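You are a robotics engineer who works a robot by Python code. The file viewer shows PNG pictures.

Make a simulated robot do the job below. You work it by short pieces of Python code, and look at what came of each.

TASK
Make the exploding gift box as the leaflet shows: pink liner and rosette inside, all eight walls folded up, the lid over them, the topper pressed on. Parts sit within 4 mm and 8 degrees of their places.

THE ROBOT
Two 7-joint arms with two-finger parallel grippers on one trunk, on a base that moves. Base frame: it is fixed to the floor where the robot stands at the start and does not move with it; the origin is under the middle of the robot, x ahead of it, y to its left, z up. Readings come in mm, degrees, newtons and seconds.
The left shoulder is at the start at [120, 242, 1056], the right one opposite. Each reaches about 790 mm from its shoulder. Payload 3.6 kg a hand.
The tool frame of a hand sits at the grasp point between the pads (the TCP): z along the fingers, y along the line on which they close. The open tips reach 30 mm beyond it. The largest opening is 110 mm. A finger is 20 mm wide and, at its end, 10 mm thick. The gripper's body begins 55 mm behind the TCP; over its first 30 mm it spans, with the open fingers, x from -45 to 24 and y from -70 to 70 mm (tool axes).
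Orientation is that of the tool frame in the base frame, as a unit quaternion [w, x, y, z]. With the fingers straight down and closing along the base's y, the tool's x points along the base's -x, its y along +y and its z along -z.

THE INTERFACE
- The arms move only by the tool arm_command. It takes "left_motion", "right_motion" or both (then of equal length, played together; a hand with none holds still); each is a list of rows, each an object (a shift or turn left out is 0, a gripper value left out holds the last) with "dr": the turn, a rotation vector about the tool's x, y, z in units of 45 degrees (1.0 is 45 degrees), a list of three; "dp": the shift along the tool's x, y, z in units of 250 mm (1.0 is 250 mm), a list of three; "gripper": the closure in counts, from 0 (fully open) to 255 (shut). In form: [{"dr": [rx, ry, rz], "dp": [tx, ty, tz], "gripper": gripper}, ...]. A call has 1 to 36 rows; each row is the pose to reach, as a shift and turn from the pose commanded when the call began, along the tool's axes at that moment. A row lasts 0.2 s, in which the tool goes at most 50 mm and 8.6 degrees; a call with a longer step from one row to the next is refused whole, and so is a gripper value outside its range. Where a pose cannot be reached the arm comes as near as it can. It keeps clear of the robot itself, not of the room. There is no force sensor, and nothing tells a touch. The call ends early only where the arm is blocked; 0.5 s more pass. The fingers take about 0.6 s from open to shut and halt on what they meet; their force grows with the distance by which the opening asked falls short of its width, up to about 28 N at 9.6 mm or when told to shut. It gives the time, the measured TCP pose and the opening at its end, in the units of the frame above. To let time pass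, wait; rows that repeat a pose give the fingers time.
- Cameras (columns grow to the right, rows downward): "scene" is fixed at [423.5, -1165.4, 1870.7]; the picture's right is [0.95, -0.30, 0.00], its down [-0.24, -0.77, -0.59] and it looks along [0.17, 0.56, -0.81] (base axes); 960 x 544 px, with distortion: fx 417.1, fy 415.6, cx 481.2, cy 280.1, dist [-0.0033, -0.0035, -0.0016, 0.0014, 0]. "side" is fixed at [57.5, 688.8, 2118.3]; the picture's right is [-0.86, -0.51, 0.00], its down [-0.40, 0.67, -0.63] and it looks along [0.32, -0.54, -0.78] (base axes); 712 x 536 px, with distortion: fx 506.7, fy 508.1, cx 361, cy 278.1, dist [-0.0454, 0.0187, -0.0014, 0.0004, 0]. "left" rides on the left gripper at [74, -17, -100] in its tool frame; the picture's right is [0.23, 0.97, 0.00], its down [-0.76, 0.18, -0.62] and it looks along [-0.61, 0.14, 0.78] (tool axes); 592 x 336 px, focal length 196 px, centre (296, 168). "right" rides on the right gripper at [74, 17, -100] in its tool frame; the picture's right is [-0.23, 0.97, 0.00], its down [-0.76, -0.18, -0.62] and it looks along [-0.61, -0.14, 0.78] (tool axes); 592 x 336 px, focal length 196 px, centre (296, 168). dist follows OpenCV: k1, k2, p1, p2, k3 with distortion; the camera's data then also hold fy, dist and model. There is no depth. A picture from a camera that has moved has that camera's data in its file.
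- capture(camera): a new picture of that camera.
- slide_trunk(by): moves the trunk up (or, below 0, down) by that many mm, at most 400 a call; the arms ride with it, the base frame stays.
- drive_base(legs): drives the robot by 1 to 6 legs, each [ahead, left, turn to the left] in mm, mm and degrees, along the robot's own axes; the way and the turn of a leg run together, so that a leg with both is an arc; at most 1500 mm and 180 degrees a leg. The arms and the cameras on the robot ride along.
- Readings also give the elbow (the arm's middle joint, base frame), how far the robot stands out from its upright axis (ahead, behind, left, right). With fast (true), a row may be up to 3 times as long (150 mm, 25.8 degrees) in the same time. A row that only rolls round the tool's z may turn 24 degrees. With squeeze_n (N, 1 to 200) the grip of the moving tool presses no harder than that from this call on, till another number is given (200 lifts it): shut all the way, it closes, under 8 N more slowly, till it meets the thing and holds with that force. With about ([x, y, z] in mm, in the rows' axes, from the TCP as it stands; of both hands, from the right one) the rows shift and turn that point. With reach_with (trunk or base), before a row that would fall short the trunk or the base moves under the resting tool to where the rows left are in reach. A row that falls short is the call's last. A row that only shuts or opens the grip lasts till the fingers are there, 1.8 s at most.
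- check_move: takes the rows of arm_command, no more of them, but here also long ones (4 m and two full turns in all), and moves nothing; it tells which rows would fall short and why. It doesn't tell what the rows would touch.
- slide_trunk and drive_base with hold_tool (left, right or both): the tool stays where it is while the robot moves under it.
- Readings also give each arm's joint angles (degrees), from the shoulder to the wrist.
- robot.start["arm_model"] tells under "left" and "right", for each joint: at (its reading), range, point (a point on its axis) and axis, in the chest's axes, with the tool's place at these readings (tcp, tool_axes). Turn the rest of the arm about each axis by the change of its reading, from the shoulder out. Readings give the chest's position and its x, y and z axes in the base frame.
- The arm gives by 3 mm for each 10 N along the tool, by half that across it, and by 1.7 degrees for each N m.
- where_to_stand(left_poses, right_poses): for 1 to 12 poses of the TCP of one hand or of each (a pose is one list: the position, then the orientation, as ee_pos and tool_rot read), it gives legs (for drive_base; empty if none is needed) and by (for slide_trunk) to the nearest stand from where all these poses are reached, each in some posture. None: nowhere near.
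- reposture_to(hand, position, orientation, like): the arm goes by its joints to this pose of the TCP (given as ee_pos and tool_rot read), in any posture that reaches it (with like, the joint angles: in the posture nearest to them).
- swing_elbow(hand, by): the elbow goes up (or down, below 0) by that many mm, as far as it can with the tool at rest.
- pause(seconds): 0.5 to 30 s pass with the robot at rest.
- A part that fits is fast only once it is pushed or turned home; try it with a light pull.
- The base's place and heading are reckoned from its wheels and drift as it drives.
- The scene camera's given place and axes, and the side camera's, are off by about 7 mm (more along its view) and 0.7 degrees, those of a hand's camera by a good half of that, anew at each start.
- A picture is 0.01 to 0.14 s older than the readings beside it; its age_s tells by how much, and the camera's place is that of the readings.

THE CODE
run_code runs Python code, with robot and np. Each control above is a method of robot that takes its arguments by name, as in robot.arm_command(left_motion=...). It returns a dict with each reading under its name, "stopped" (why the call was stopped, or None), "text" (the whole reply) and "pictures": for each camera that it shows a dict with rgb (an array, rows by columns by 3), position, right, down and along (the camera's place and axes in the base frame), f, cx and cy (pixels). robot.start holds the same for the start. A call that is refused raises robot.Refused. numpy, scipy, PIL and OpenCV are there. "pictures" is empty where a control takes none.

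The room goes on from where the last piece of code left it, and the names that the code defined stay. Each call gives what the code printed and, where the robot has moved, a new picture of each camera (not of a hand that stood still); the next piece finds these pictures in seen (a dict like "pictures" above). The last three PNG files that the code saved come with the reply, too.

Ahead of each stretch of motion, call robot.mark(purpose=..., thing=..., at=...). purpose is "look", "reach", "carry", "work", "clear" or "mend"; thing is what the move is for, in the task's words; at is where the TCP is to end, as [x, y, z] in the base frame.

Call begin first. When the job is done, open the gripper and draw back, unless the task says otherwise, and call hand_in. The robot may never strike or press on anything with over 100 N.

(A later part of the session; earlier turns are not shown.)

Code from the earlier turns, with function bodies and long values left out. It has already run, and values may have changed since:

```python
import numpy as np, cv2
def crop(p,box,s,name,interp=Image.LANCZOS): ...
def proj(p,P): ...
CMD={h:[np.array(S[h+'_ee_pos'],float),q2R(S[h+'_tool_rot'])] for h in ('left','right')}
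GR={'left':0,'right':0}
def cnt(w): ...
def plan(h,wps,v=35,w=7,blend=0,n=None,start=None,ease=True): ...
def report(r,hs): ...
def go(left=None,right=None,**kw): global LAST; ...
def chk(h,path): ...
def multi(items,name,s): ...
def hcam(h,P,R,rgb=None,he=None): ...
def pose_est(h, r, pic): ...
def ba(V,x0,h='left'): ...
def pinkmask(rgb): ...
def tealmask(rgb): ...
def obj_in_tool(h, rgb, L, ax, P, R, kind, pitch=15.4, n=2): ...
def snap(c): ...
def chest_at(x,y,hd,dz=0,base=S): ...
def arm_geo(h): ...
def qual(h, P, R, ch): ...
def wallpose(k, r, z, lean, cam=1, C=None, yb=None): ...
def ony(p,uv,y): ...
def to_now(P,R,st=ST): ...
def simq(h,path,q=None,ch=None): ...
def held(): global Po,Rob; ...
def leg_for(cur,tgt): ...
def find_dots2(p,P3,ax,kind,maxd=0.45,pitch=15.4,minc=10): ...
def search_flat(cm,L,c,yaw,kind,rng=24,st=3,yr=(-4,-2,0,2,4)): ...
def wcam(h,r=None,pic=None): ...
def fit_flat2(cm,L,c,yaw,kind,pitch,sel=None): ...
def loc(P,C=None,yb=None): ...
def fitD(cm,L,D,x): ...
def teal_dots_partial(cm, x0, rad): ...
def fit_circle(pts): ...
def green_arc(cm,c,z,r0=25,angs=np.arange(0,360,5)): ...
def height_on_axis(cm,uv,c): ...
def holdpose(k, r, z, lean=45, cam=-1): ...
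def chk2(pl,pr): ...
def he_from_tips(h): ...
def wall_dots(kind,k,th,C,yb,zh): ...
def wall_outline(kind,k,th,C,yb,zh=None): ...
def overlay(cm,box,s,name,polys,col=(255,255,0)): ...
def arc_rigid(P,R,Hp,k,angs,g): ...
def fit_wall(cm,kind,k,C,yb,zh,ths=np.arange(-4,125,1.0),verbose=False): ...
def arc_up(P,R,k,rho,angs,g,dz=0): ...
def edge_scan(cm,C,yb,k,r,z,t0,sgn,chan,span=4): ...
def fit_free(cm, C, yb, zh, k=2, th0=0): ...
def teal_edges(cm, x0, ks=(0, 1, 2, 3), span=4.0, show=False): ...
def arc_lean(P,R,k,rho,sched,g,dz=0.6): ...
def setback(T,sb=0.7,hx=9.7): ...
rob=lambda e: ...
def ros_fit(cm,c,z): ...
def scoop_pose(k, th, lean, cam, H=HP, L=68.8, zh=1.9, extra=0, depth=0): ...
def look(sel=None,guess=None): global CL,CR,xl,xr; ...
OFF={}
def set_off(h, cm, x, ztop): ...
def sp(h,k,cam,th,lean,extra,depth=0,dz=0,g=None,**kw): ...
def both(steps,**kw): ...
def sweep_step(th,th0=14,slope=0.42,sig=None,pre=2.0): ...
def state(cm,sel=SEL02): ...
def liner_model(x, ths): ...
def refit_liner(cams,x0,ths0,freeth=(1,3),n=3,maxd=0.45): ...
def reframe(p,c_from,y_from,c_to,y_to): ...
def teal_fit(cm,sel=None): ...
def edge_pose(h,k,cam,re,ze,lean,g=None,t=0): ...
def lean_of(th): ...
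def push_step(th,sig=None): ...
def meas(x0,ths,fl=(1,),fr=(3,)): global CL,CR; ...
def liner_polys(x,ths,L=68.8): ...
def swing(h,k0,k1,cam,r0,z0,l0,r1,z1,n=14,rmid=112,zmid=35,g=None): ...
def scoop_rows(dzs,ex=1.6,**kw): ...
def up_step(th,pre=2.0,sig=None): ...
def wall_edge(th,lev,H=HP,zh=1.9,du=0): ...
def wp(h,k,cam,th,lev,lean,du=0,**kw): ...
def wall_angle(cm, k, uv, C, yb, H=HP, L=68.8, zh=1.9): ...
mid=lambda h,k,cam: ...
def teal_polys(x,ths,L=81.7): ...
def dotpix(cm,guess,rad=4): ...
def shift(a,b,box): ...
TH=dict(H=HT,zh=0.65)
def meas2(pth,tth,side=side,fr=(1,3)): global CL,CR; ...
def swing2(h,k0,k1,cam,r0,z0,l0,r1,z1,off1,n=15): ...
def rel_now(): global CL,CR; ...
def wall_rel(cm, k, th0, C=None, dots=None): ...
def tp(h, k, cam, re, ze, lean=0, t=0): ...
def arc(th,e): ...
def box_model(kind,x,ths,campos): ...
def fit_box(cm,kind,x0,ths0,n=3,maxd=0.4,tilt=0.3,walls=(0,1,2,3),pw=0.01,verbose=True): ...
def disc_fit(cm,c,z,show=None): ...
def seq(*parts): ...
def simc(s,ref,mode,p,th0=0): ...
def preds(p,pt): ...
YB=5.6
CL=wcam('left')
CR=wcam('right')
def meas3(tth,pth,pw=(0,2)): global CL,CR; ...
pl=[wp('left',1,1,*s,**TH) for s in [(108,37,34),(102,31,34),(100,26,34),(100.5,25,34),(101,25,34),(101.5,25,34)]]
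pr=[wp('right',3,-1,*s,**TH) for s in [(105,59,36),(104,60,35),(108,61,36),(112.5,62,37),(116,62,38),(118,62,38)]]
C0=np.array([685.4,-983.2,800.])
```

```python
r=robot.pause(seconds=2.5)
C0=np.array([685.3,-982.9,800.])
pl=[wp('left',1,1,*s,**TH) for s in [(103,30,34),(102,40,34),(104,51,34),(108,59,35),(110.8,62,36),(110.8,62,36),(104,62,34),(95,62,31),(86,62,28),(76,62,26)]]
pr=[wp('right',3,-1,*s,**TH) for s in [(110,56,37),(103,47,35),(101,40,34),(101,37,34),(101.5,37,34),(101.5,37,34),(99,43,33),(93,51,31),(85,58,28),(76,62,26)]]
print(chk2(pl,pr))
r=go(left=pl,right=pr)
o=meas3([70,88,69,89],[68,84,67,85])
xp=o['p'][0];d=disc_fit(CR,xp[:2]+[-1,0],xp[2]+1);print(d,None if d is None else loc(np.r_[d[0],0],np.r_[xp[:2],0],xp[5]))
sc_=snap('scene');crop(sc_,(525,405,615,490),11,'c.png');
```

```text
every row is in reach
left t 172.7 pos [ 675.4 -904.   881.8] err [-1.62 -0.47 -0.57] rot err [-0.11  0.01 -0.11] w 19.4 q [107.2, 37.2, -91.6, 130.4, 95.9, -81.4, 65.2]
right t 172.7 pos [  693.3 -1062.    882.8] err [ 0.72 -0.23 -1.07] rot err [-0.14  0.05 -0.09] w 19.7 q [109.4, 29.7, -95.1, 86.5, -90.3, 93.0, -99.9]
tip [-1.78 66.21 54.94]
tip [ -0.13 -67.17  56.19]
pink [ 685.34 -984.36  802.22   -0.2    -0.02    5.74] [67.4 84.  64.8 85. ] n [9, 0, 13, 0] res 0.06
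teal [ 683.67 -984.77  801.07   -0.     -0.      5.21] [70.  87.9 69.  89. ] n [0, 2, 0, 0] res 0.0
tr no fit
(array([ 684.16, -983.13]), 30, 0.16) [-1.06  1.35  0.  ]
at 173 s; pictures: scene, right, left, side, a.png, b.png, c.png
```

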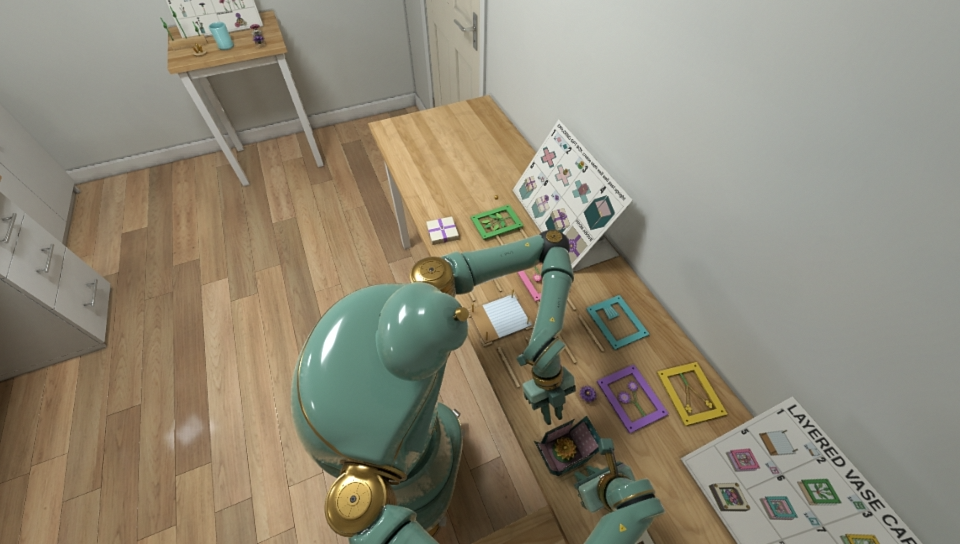

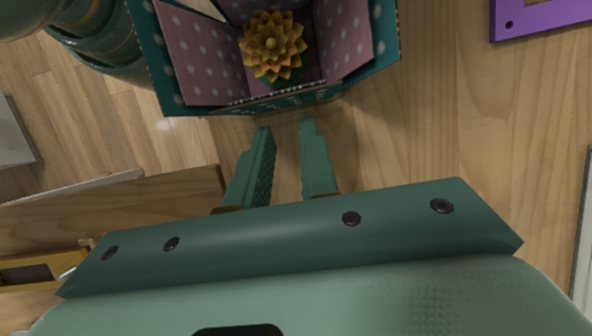

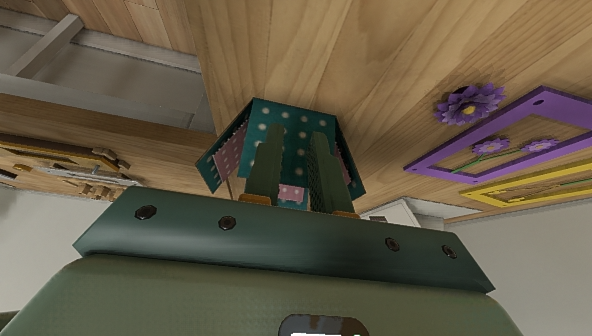

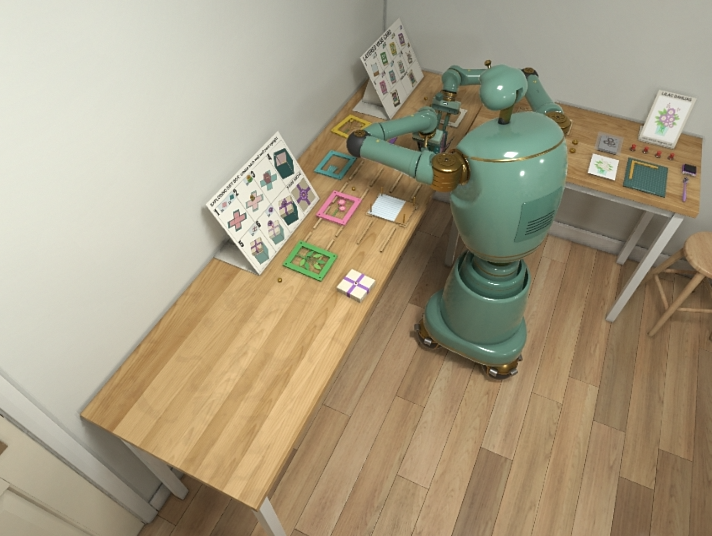

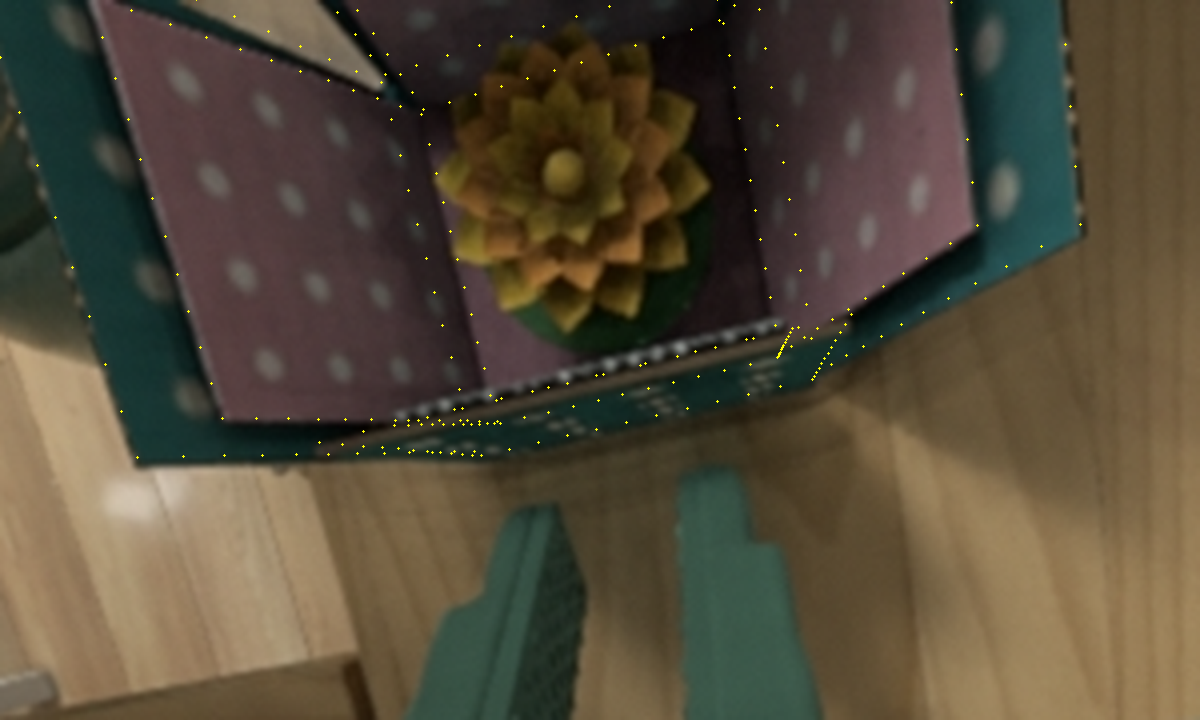

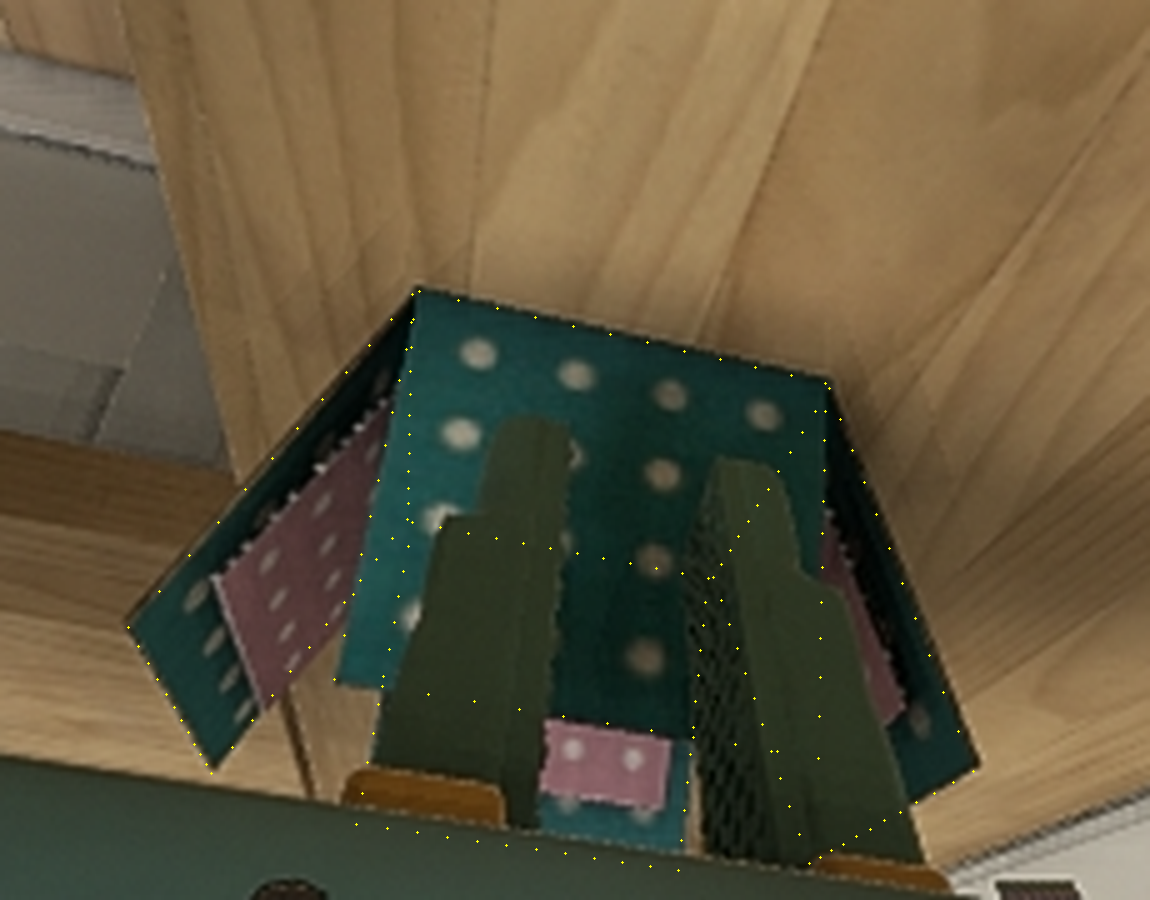

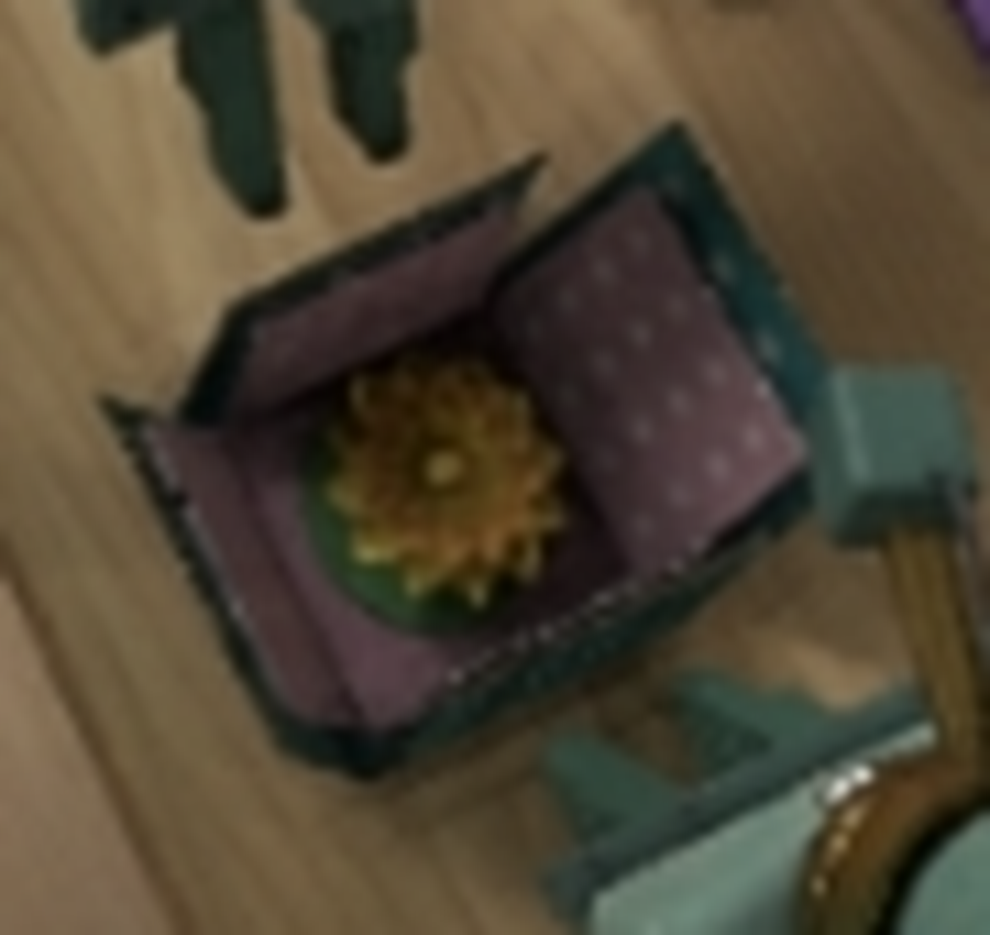

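```python
C0=np.array([684.9,-984.5,800.]);YB=5.6
gw=lambda w:cnt(w)
Rc=wallpose(2,0,0,0,-1)[1]
def ctr(z,g=None): return (C0+[0,0,z+30],Rc,g)
P1,R1=wallpose(2.75,62,98,-18,-1)
pr=plan('right',[(P1,R1,None),ctr(100,gw(35)),ctr(59,gw(40))],v=25,w=7.5,blend=25)
pr+=[(ctr(59)[0],Rc,gw(w)) for w in (52,62,67,68)]
n=len(pr)-6;pl=[];s=np.cumsum(np.r_[0.5,np.ones(n-2),0.5]);s/=s[-1]
for t in s:
    P,R=wallpose(np.interp(t,[0,.1,1],[1,.98,0]),np.interp(t,[0,.3,.6,1],[67,125,150,150]),np.interp(t,[0,1],[55,56]),-np.interp(t,[0,1],[26,22]),1);pl.append((P,R,GR['left']))
print(len(pr),chk2(pl,pr))
for p in pr: print(loc(p[0]+30*p[1][:,2]).round(0),round(p[2]),end=' | ')
```

```text
19 every row is in reach
[ -3. -63.  63.] 209 | [-11. -61.  76.] 209 | [-18. -59.  89.] 209 | [-22. -55.  97.] 208 | [-20. -50.  98.] 204 | [-17. -44.  98.] 200 | [-14. -38.  98.] 196 | [-12. -32.  99.] 193 | [ -9. -26.  99.] 189 | [ -7. -19.  99.] 185 | [ -4. -13.  99.] 182 | [ -2.  -7. 100.] 178 | [-1. -2. 95.] 174 | [-0.  0. 71.] 166 | [ 0.  0. 59.] 162 | [ 0.  0. 59.] 134 | [ 0.  0. 59.] 111 | [ 0.  0. 59.] 100 | [ 0.  0. 59.] 97 |
at 173 s; pictures: scene, side
```

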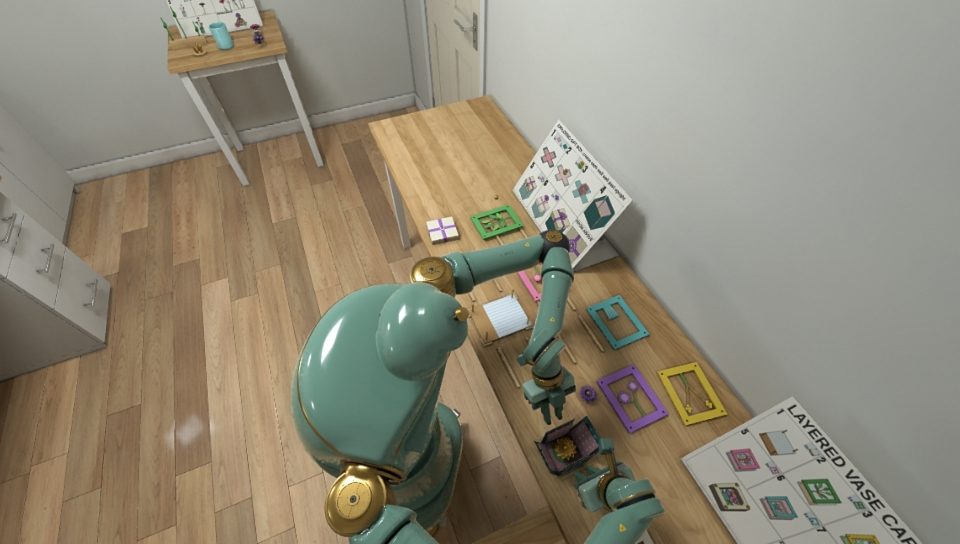

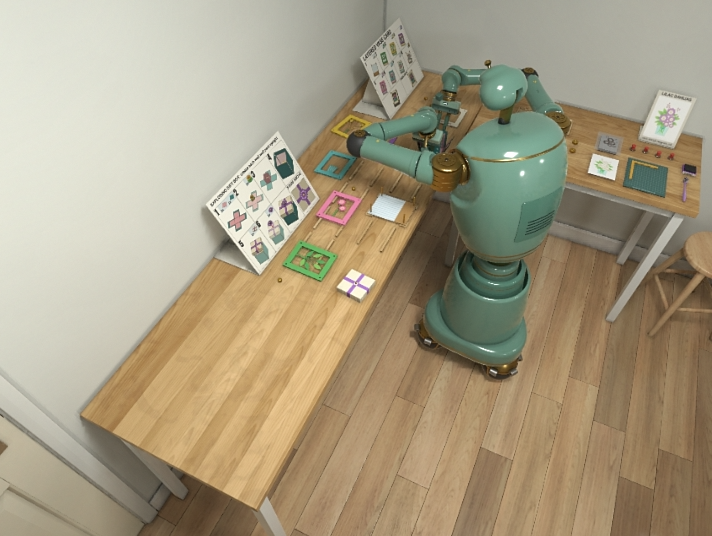

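```python
P1,R1=wallpose(2.78,68,100,-18,-1)
pr=plan('right',[(P1,R1,None),ctr(100,gw(35)),ctr(59,gw(40))],v=25,w=7.5,blend=22)
pr+=[(ctr(59)[0],Rc,gw(w)) for w in (52,62,68)]
robot.mark(purpose='work',thing='pink liner walls',at=[float(v) for v in pr[-1][0]])
r=go(left=pl,right=pr)
CL=wcam('left');CR=wcam('right')
xt0=np.r_[C0[:2],801.25,0,0,YB];xp0=np.r_[C0[:2],802.5,0,0,YB]
o={}
for nm,cm,kind,x0,th in (('p',CR,'pink',xp0,[67.4,80,64.8,80]),('tl',CL,'teal',xt0,[70,85.5,69,85.5]),('tr',CR,'teal',xt0,[70,85.5,69,85.5]),('pl',CL,'pink',xp0,[67.4,80,64.8,80])):
    try: o[nm]=fit_box(cm,kind,x0,th)
    except Exception as e: print(nm,'no fit');o[nm]=(x0,np.array(th,float))
overlay(CR,(150,30,450,230),4,'a.png',teal_polys(*o['tr'])+liner_polys(*o['p']));overlay(CL,(170,90,400,220),5,'b.png',teal_polys(*o['tl']));
```

```text
left t 177.1 pos [ 845.4 -970.3  885.9] err [ 0.03 -1.53  2.08] rot err [-0.06  0.05  0.13] w 19.4 q [103.6, 8.5, -80.7, 44.1, 147.3, -126.1, -62.1]
right t 177.1 pos [ 685.9 -985.1  887.8] err [ 1.  -0.6 -1.2] rot err [-0.13  0.22 -0.21] w 67.7 q [118.0, 14.8, -99.6, 97.7, -109.8, 98.8, 15.8]
pink [ 684.75 -983.8   802.     -0.24    0.12    5.61] [67.5 79.9 64.4 78.2] n [12, 10, 13, 8] res 0.06
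tl no fit
teal [ 683.38 -983.74  801.11    0.07    0.01    5.66] [68.5 85.5 69.  85.5] n [3, 0, 0, 0] res 0.03
pl no fit
at 177 s; pictures: scene, right, left, side, a.png, b.png
```

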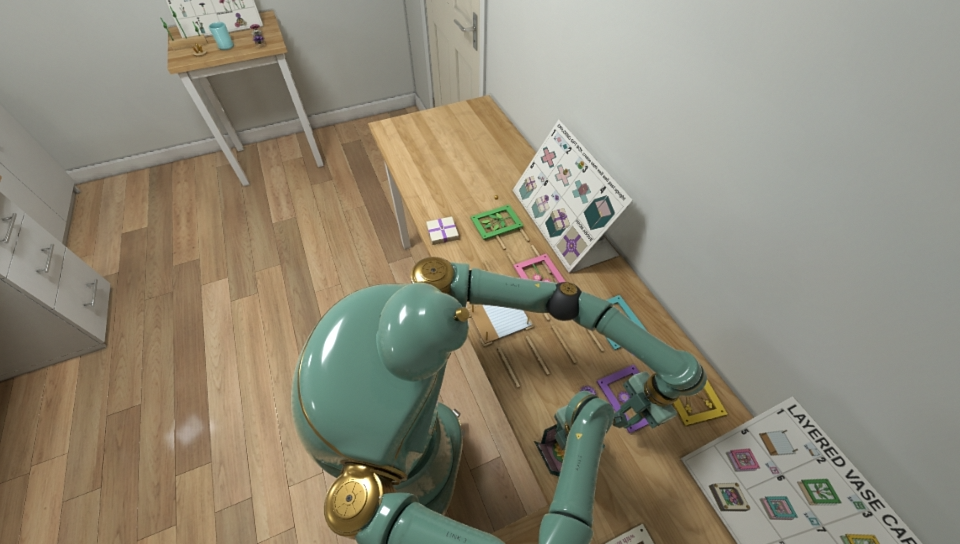

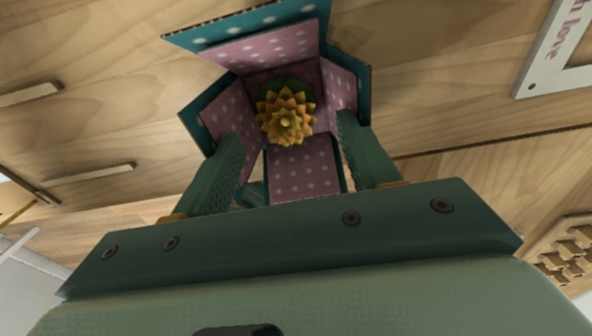

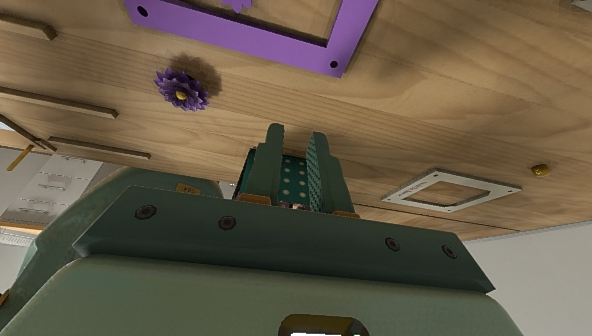

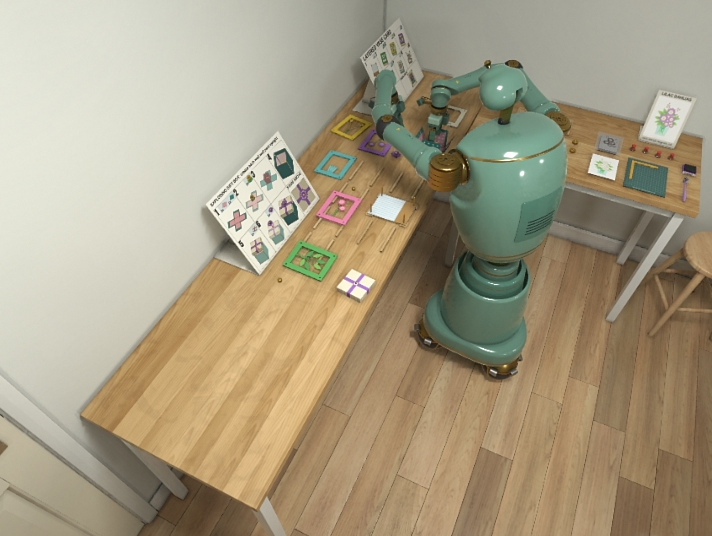

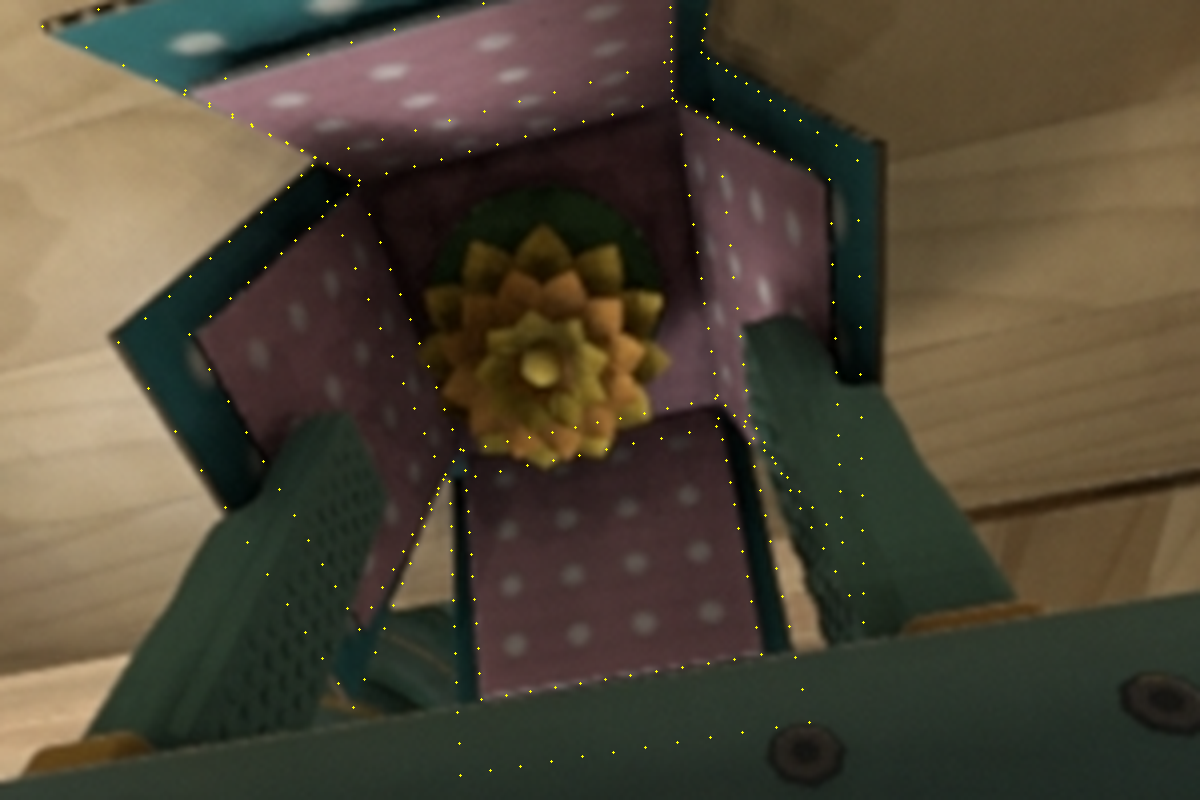

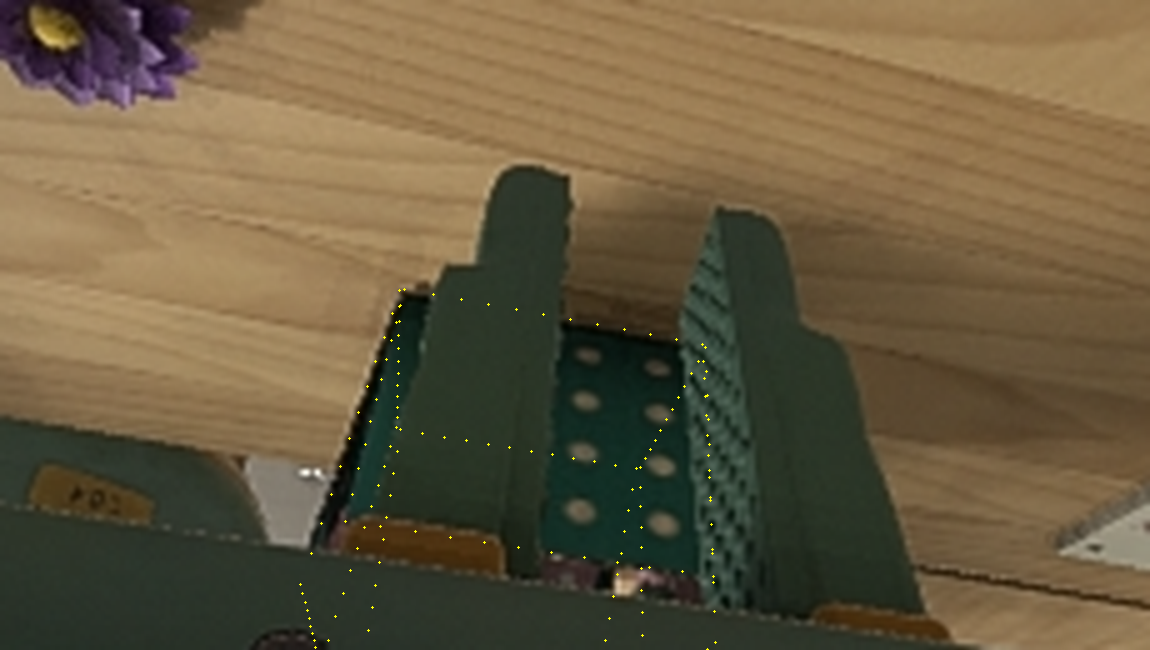

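```python
C0=np.array([684.3,-984.1,800.]);OFF['left']=np.array([-0.6,0.4,-1.2]);OFF['right']=np.array([-0.3,-0.5,0.3]);HANDS=[('left',0,1),('right',2,-1)]
g20=cnt(20)
Pa,Ra=wallpose(2,60,100,-8,-1);Pb,Rb=wallpose(2,97,92,-18,-1);Pc,Rcc,_=wp('right',2,-1,62,60,26,**TH)
pr=plan('right',[ctr(100,gw(45)),(Pa,Ra,g20),(Pb,Rb,g20),(Pc,Rcc,g20)],v=26,w=7,blend=14)
Pl,Rl,_=wp('left',0,1,62,62,26,**TH);n=len(pr)
pl=[(CMD['left'][0],CMD['left'][1],GR['left'])]*(n-6)+plan('left',[(Pl,Rl,None)],n=6)
GR['right']=g20
pl+=[wp('left',0,1,*s,**TH) for s in [(74,62,27),(85,62,29),(94,62,31),(101,62,33),(107,62,34),(112,62,35),(116,62,36),(119,62,37)]]
pr+=[wp('right',2,-1,*s,**TH) for s in [(74,56,26),(85,49,27),(94,41,28),(99,34,28),(101,29,28),(101.5,27,28),(102,26,28),(102,26,28)]]
GR['right']=cnt(68)
for p in pr[:n]: print(loc(p[0]+30*p[1][:,2]).round(0),round(p[2]),end=' | ')
print(len(pr),chk2(pl,pr));print(simq('left',pl),simq('right',pr))
```

```text
[ 0. -0. 71.] 112 | [-1. -0. 93.] 144 | [-21.   0. 100.] 171 | [-42.  -0. 100.] 191 | [-63.  -0.  99.] 209 | [-83.  -0.  95.] 209 | [-93.  -0.  81.] 209 | [-84.  -0.  60.] 209 | [-80.  -0.  49.] 209 | 17 every row is in reach
(array([  97.,   14.,  -80.,   69.,  154., -115.,  -50.]), 0.2) (array([ 110.,   33., -103.,  134., -146.,   83.,   49.]), 0.2)
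at 177 s; pictures: scene, side
```

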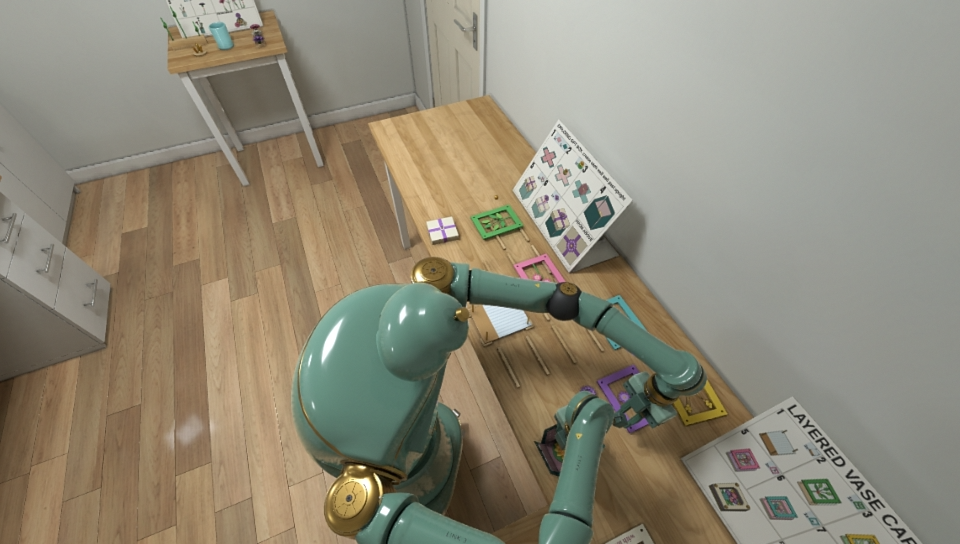

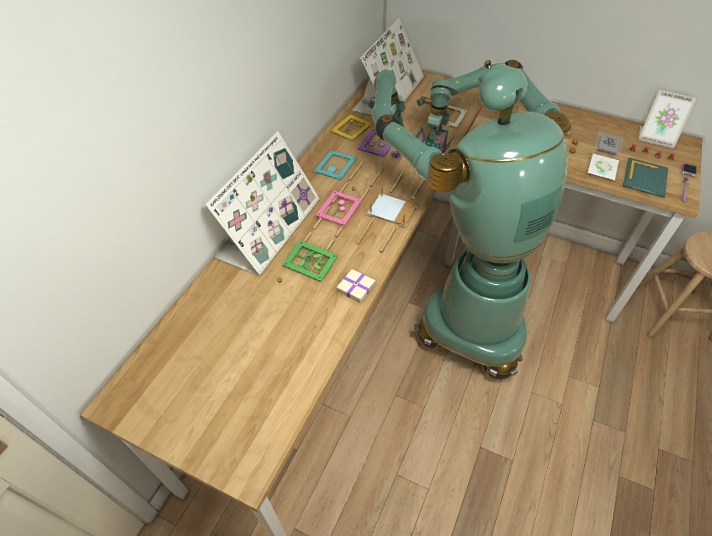

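```python
robot.mark(purpose='reach',thing='teal walls',at=[float(v) for v in pr[n-1][0]])
r=go(left=pl[:n],right=pr[:n])
robot.mark(purpose='work',thing='teal walls',at=[float(v) for v in pl[-1][0]])
r=go(left=pl[n:],right=pr[n:])
o=meas3([119,75,102,75],[112,69,99,69],pw=(1,3))
```

```text
left t 179.6 pos [ 777.  -974.8  875.8] err [-0.06 -0.25 -0.82] rot err [-0.08  0.04  0.18] w 19.4 q [101.1, 13.4, -82.2, 63.4, 148.0, -117.5, -53.5]
right t 179.6 pos [ 592.5 -992.1  878. ] err [0.92 1.56 1.64] rot err [-0.04  0.07  0.16] w 31.6 q [114.1, 35.9, -99.9, 139.7, -140.3, 86.9, 48.0]
left t 181.6 pos [ 723.9 -980.6  872.8] err [ 1.82 -0.66  0.71] rot err [-0.07  0.12 -0.02] w 19.5 q [97.6, 13.9, -80.3, 69.3, 154.2, -114.3, -50.3]
right t 181.6 pos [ 623.5 -988.5  849.1] err [-0.66  1.97  0.66] rot err [ 0.14 -0.04 -0.01] w 19.2 q [111.3, 32.6, -103.1, 133.9, -145.4, 82.4, 49.6]
tip [21.  -0.9 49.3]
tip [-46.57   0.64  22.12]
pink [ 683.58 -983.3   804.22   -0.02   -2.17    5.5 ] [112.  74.  99.  73.] n [0, 5, 0, 7] res 0.08
teal [ 688.96 -984.13  804.43   -0.33   -0.08    6.05] [124.1  75.  102.   75. ] n [9, 0, 0, 0] res 0.08
teal [ 685.06 -976.71  801.25   -0.      0.      7.79] [119.  75. 102.  75.] n [0, 0, 1, 0] res 0.0
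at 182 s; pictures: scene, right, left, side, a.png, b.png
```

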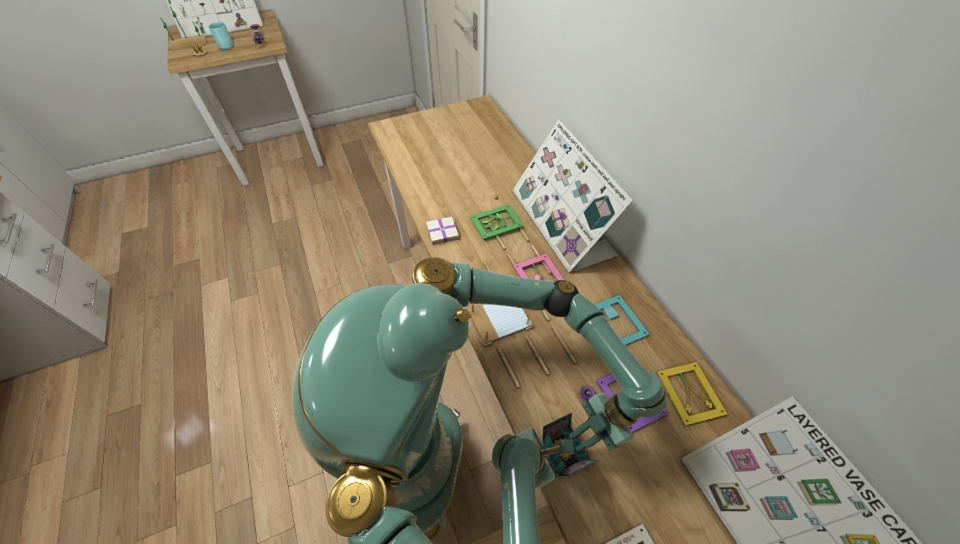

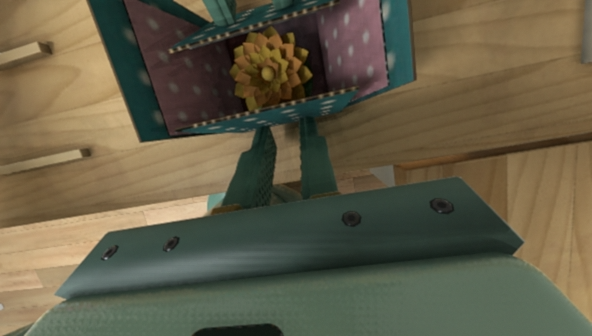

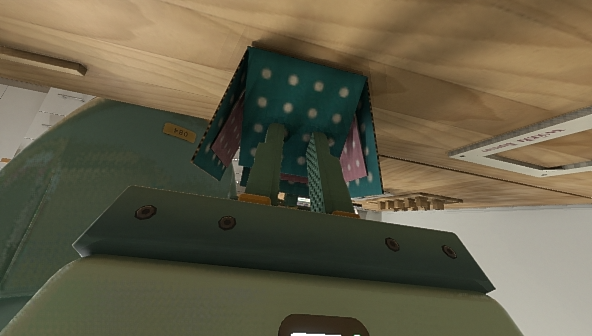

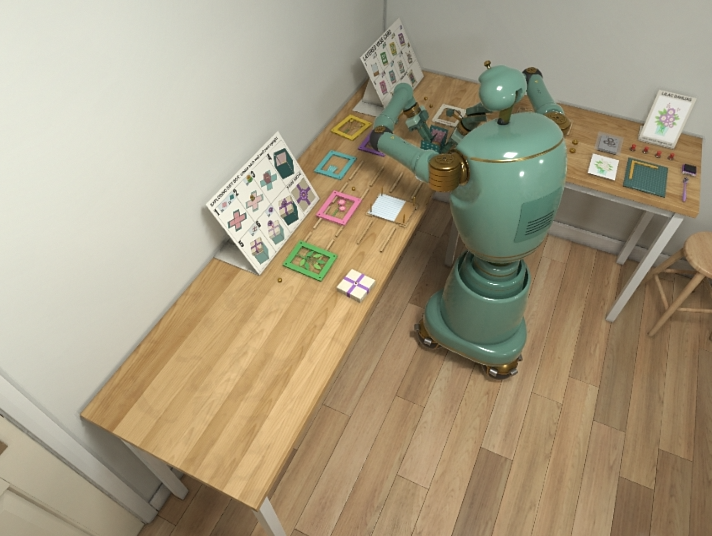

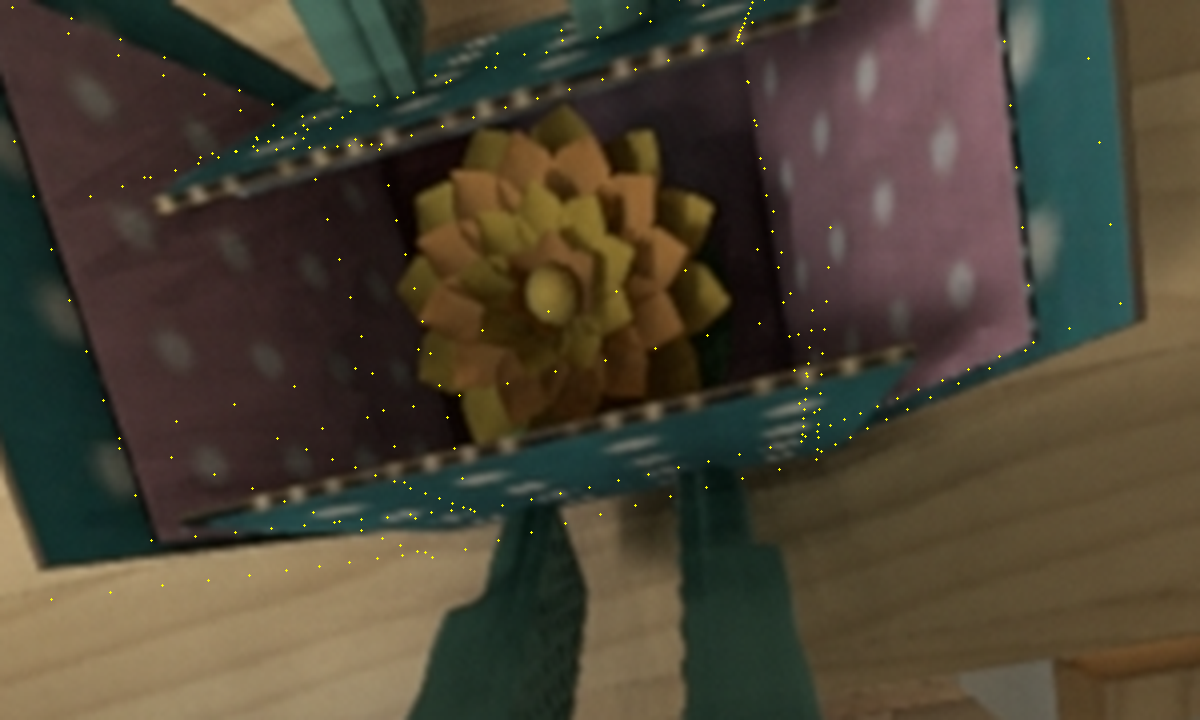

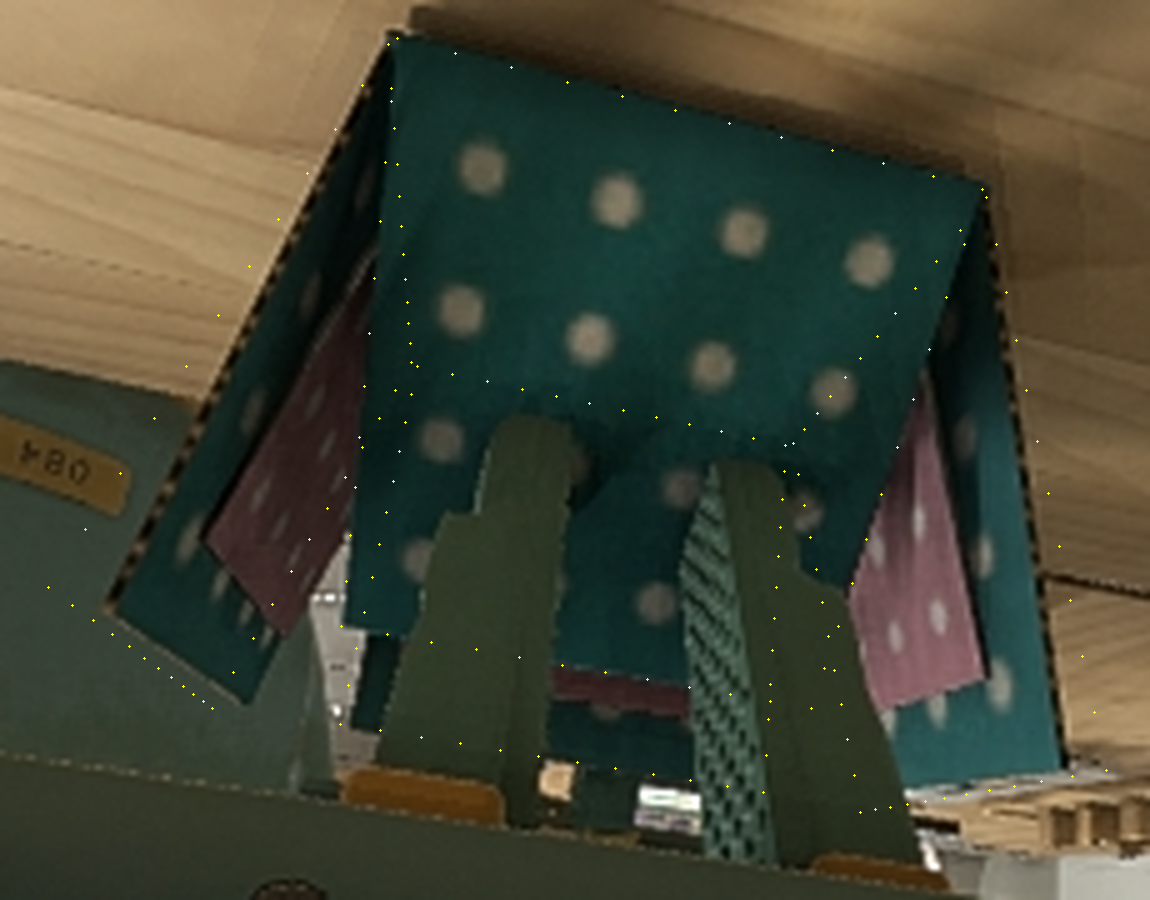

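```python
import inspect
print(TH)
CL=wcam('left');CR=wcam('right')
crop(CL,(130,0,460,260),3.5,'a.png');crop(CR,(130,0,460,260),3.5,'b.png')
S=snap('scene');D=snap('side')
print(proj(S,np.array([[684,-984,840]])),proj(D,np.array([[684,-984,840]])))
```

```text
{'H': 42.3, 'zh': 0.65}
[[563.73 448.97]] [[437.83 144.2 ]]
at 182 s; pictures: a.png, b.png
```

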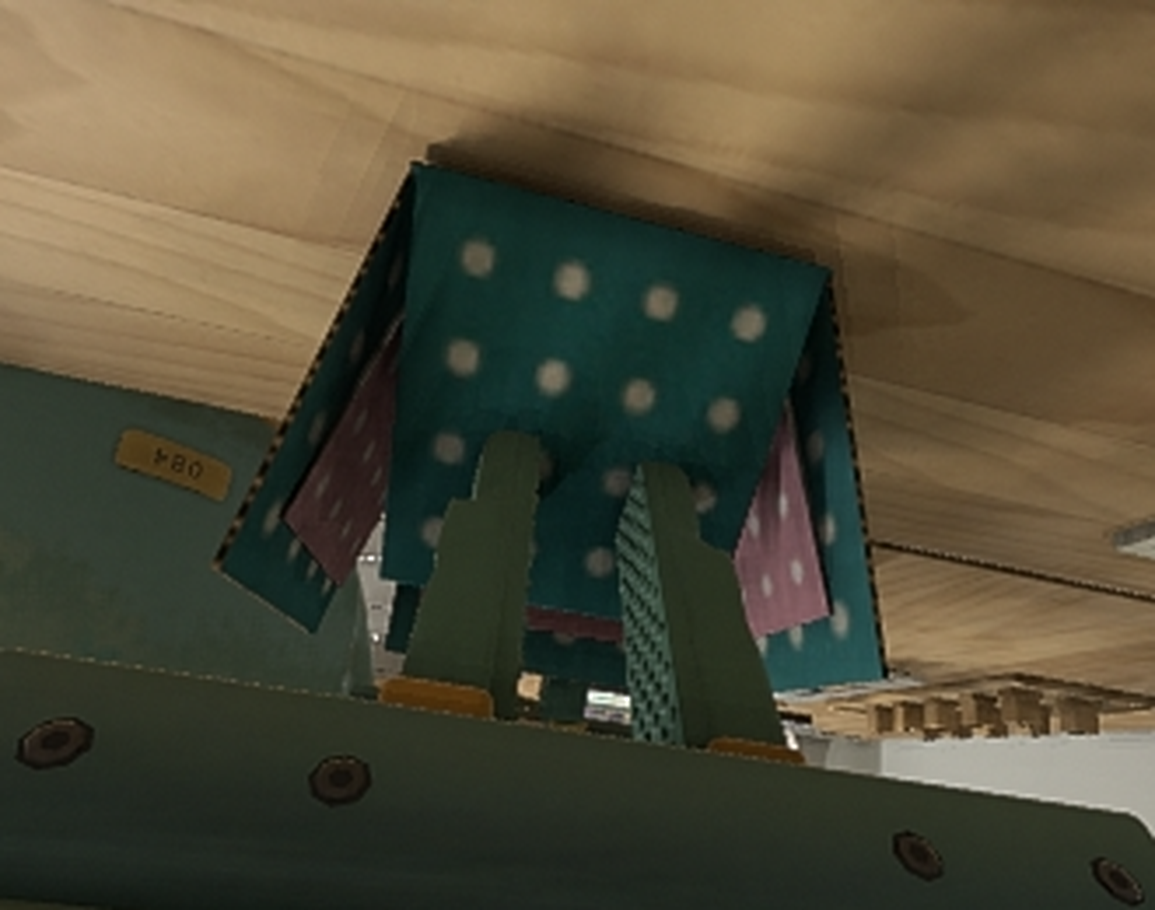

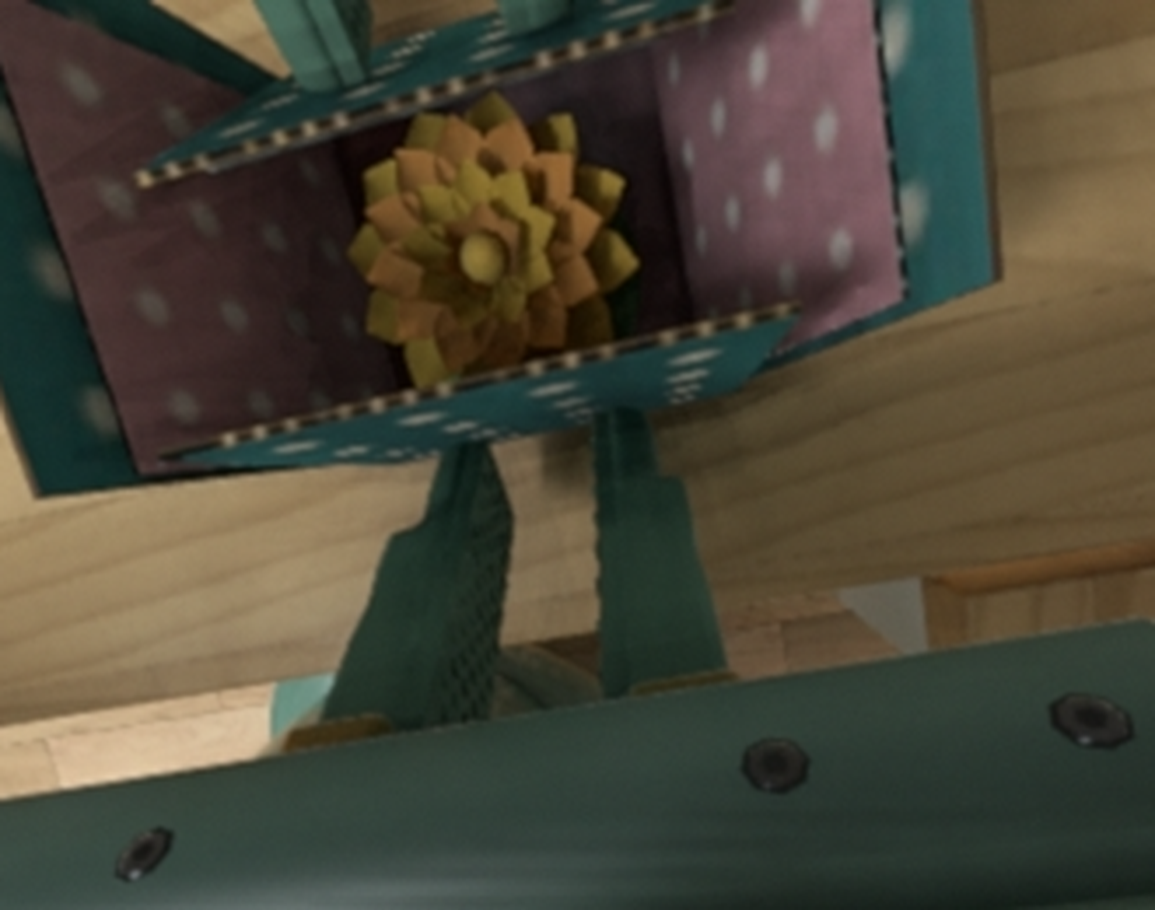

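```python
robot.mark(purpose="work",thing="far teal wall (crease past upright)",at=[722,-980,872])
LAST=robot.pause(seconds=2.5)
CL=wcam('left');CR=wcam('right')
for cm in (CL,CR): print('tip',loc(cm['tcp']+30*cm['R'][:,2]))
crop(CL,(130,0,460,260),3.5,'a.png');crop(CR,(130,0,460,260),3.5,'b.png')
```

```text
tip [20.91 -0.88 49.27]
tip [-46.62   0.49  22.27]
at 184 s; pictures: scene, side, a.png, b.png
```

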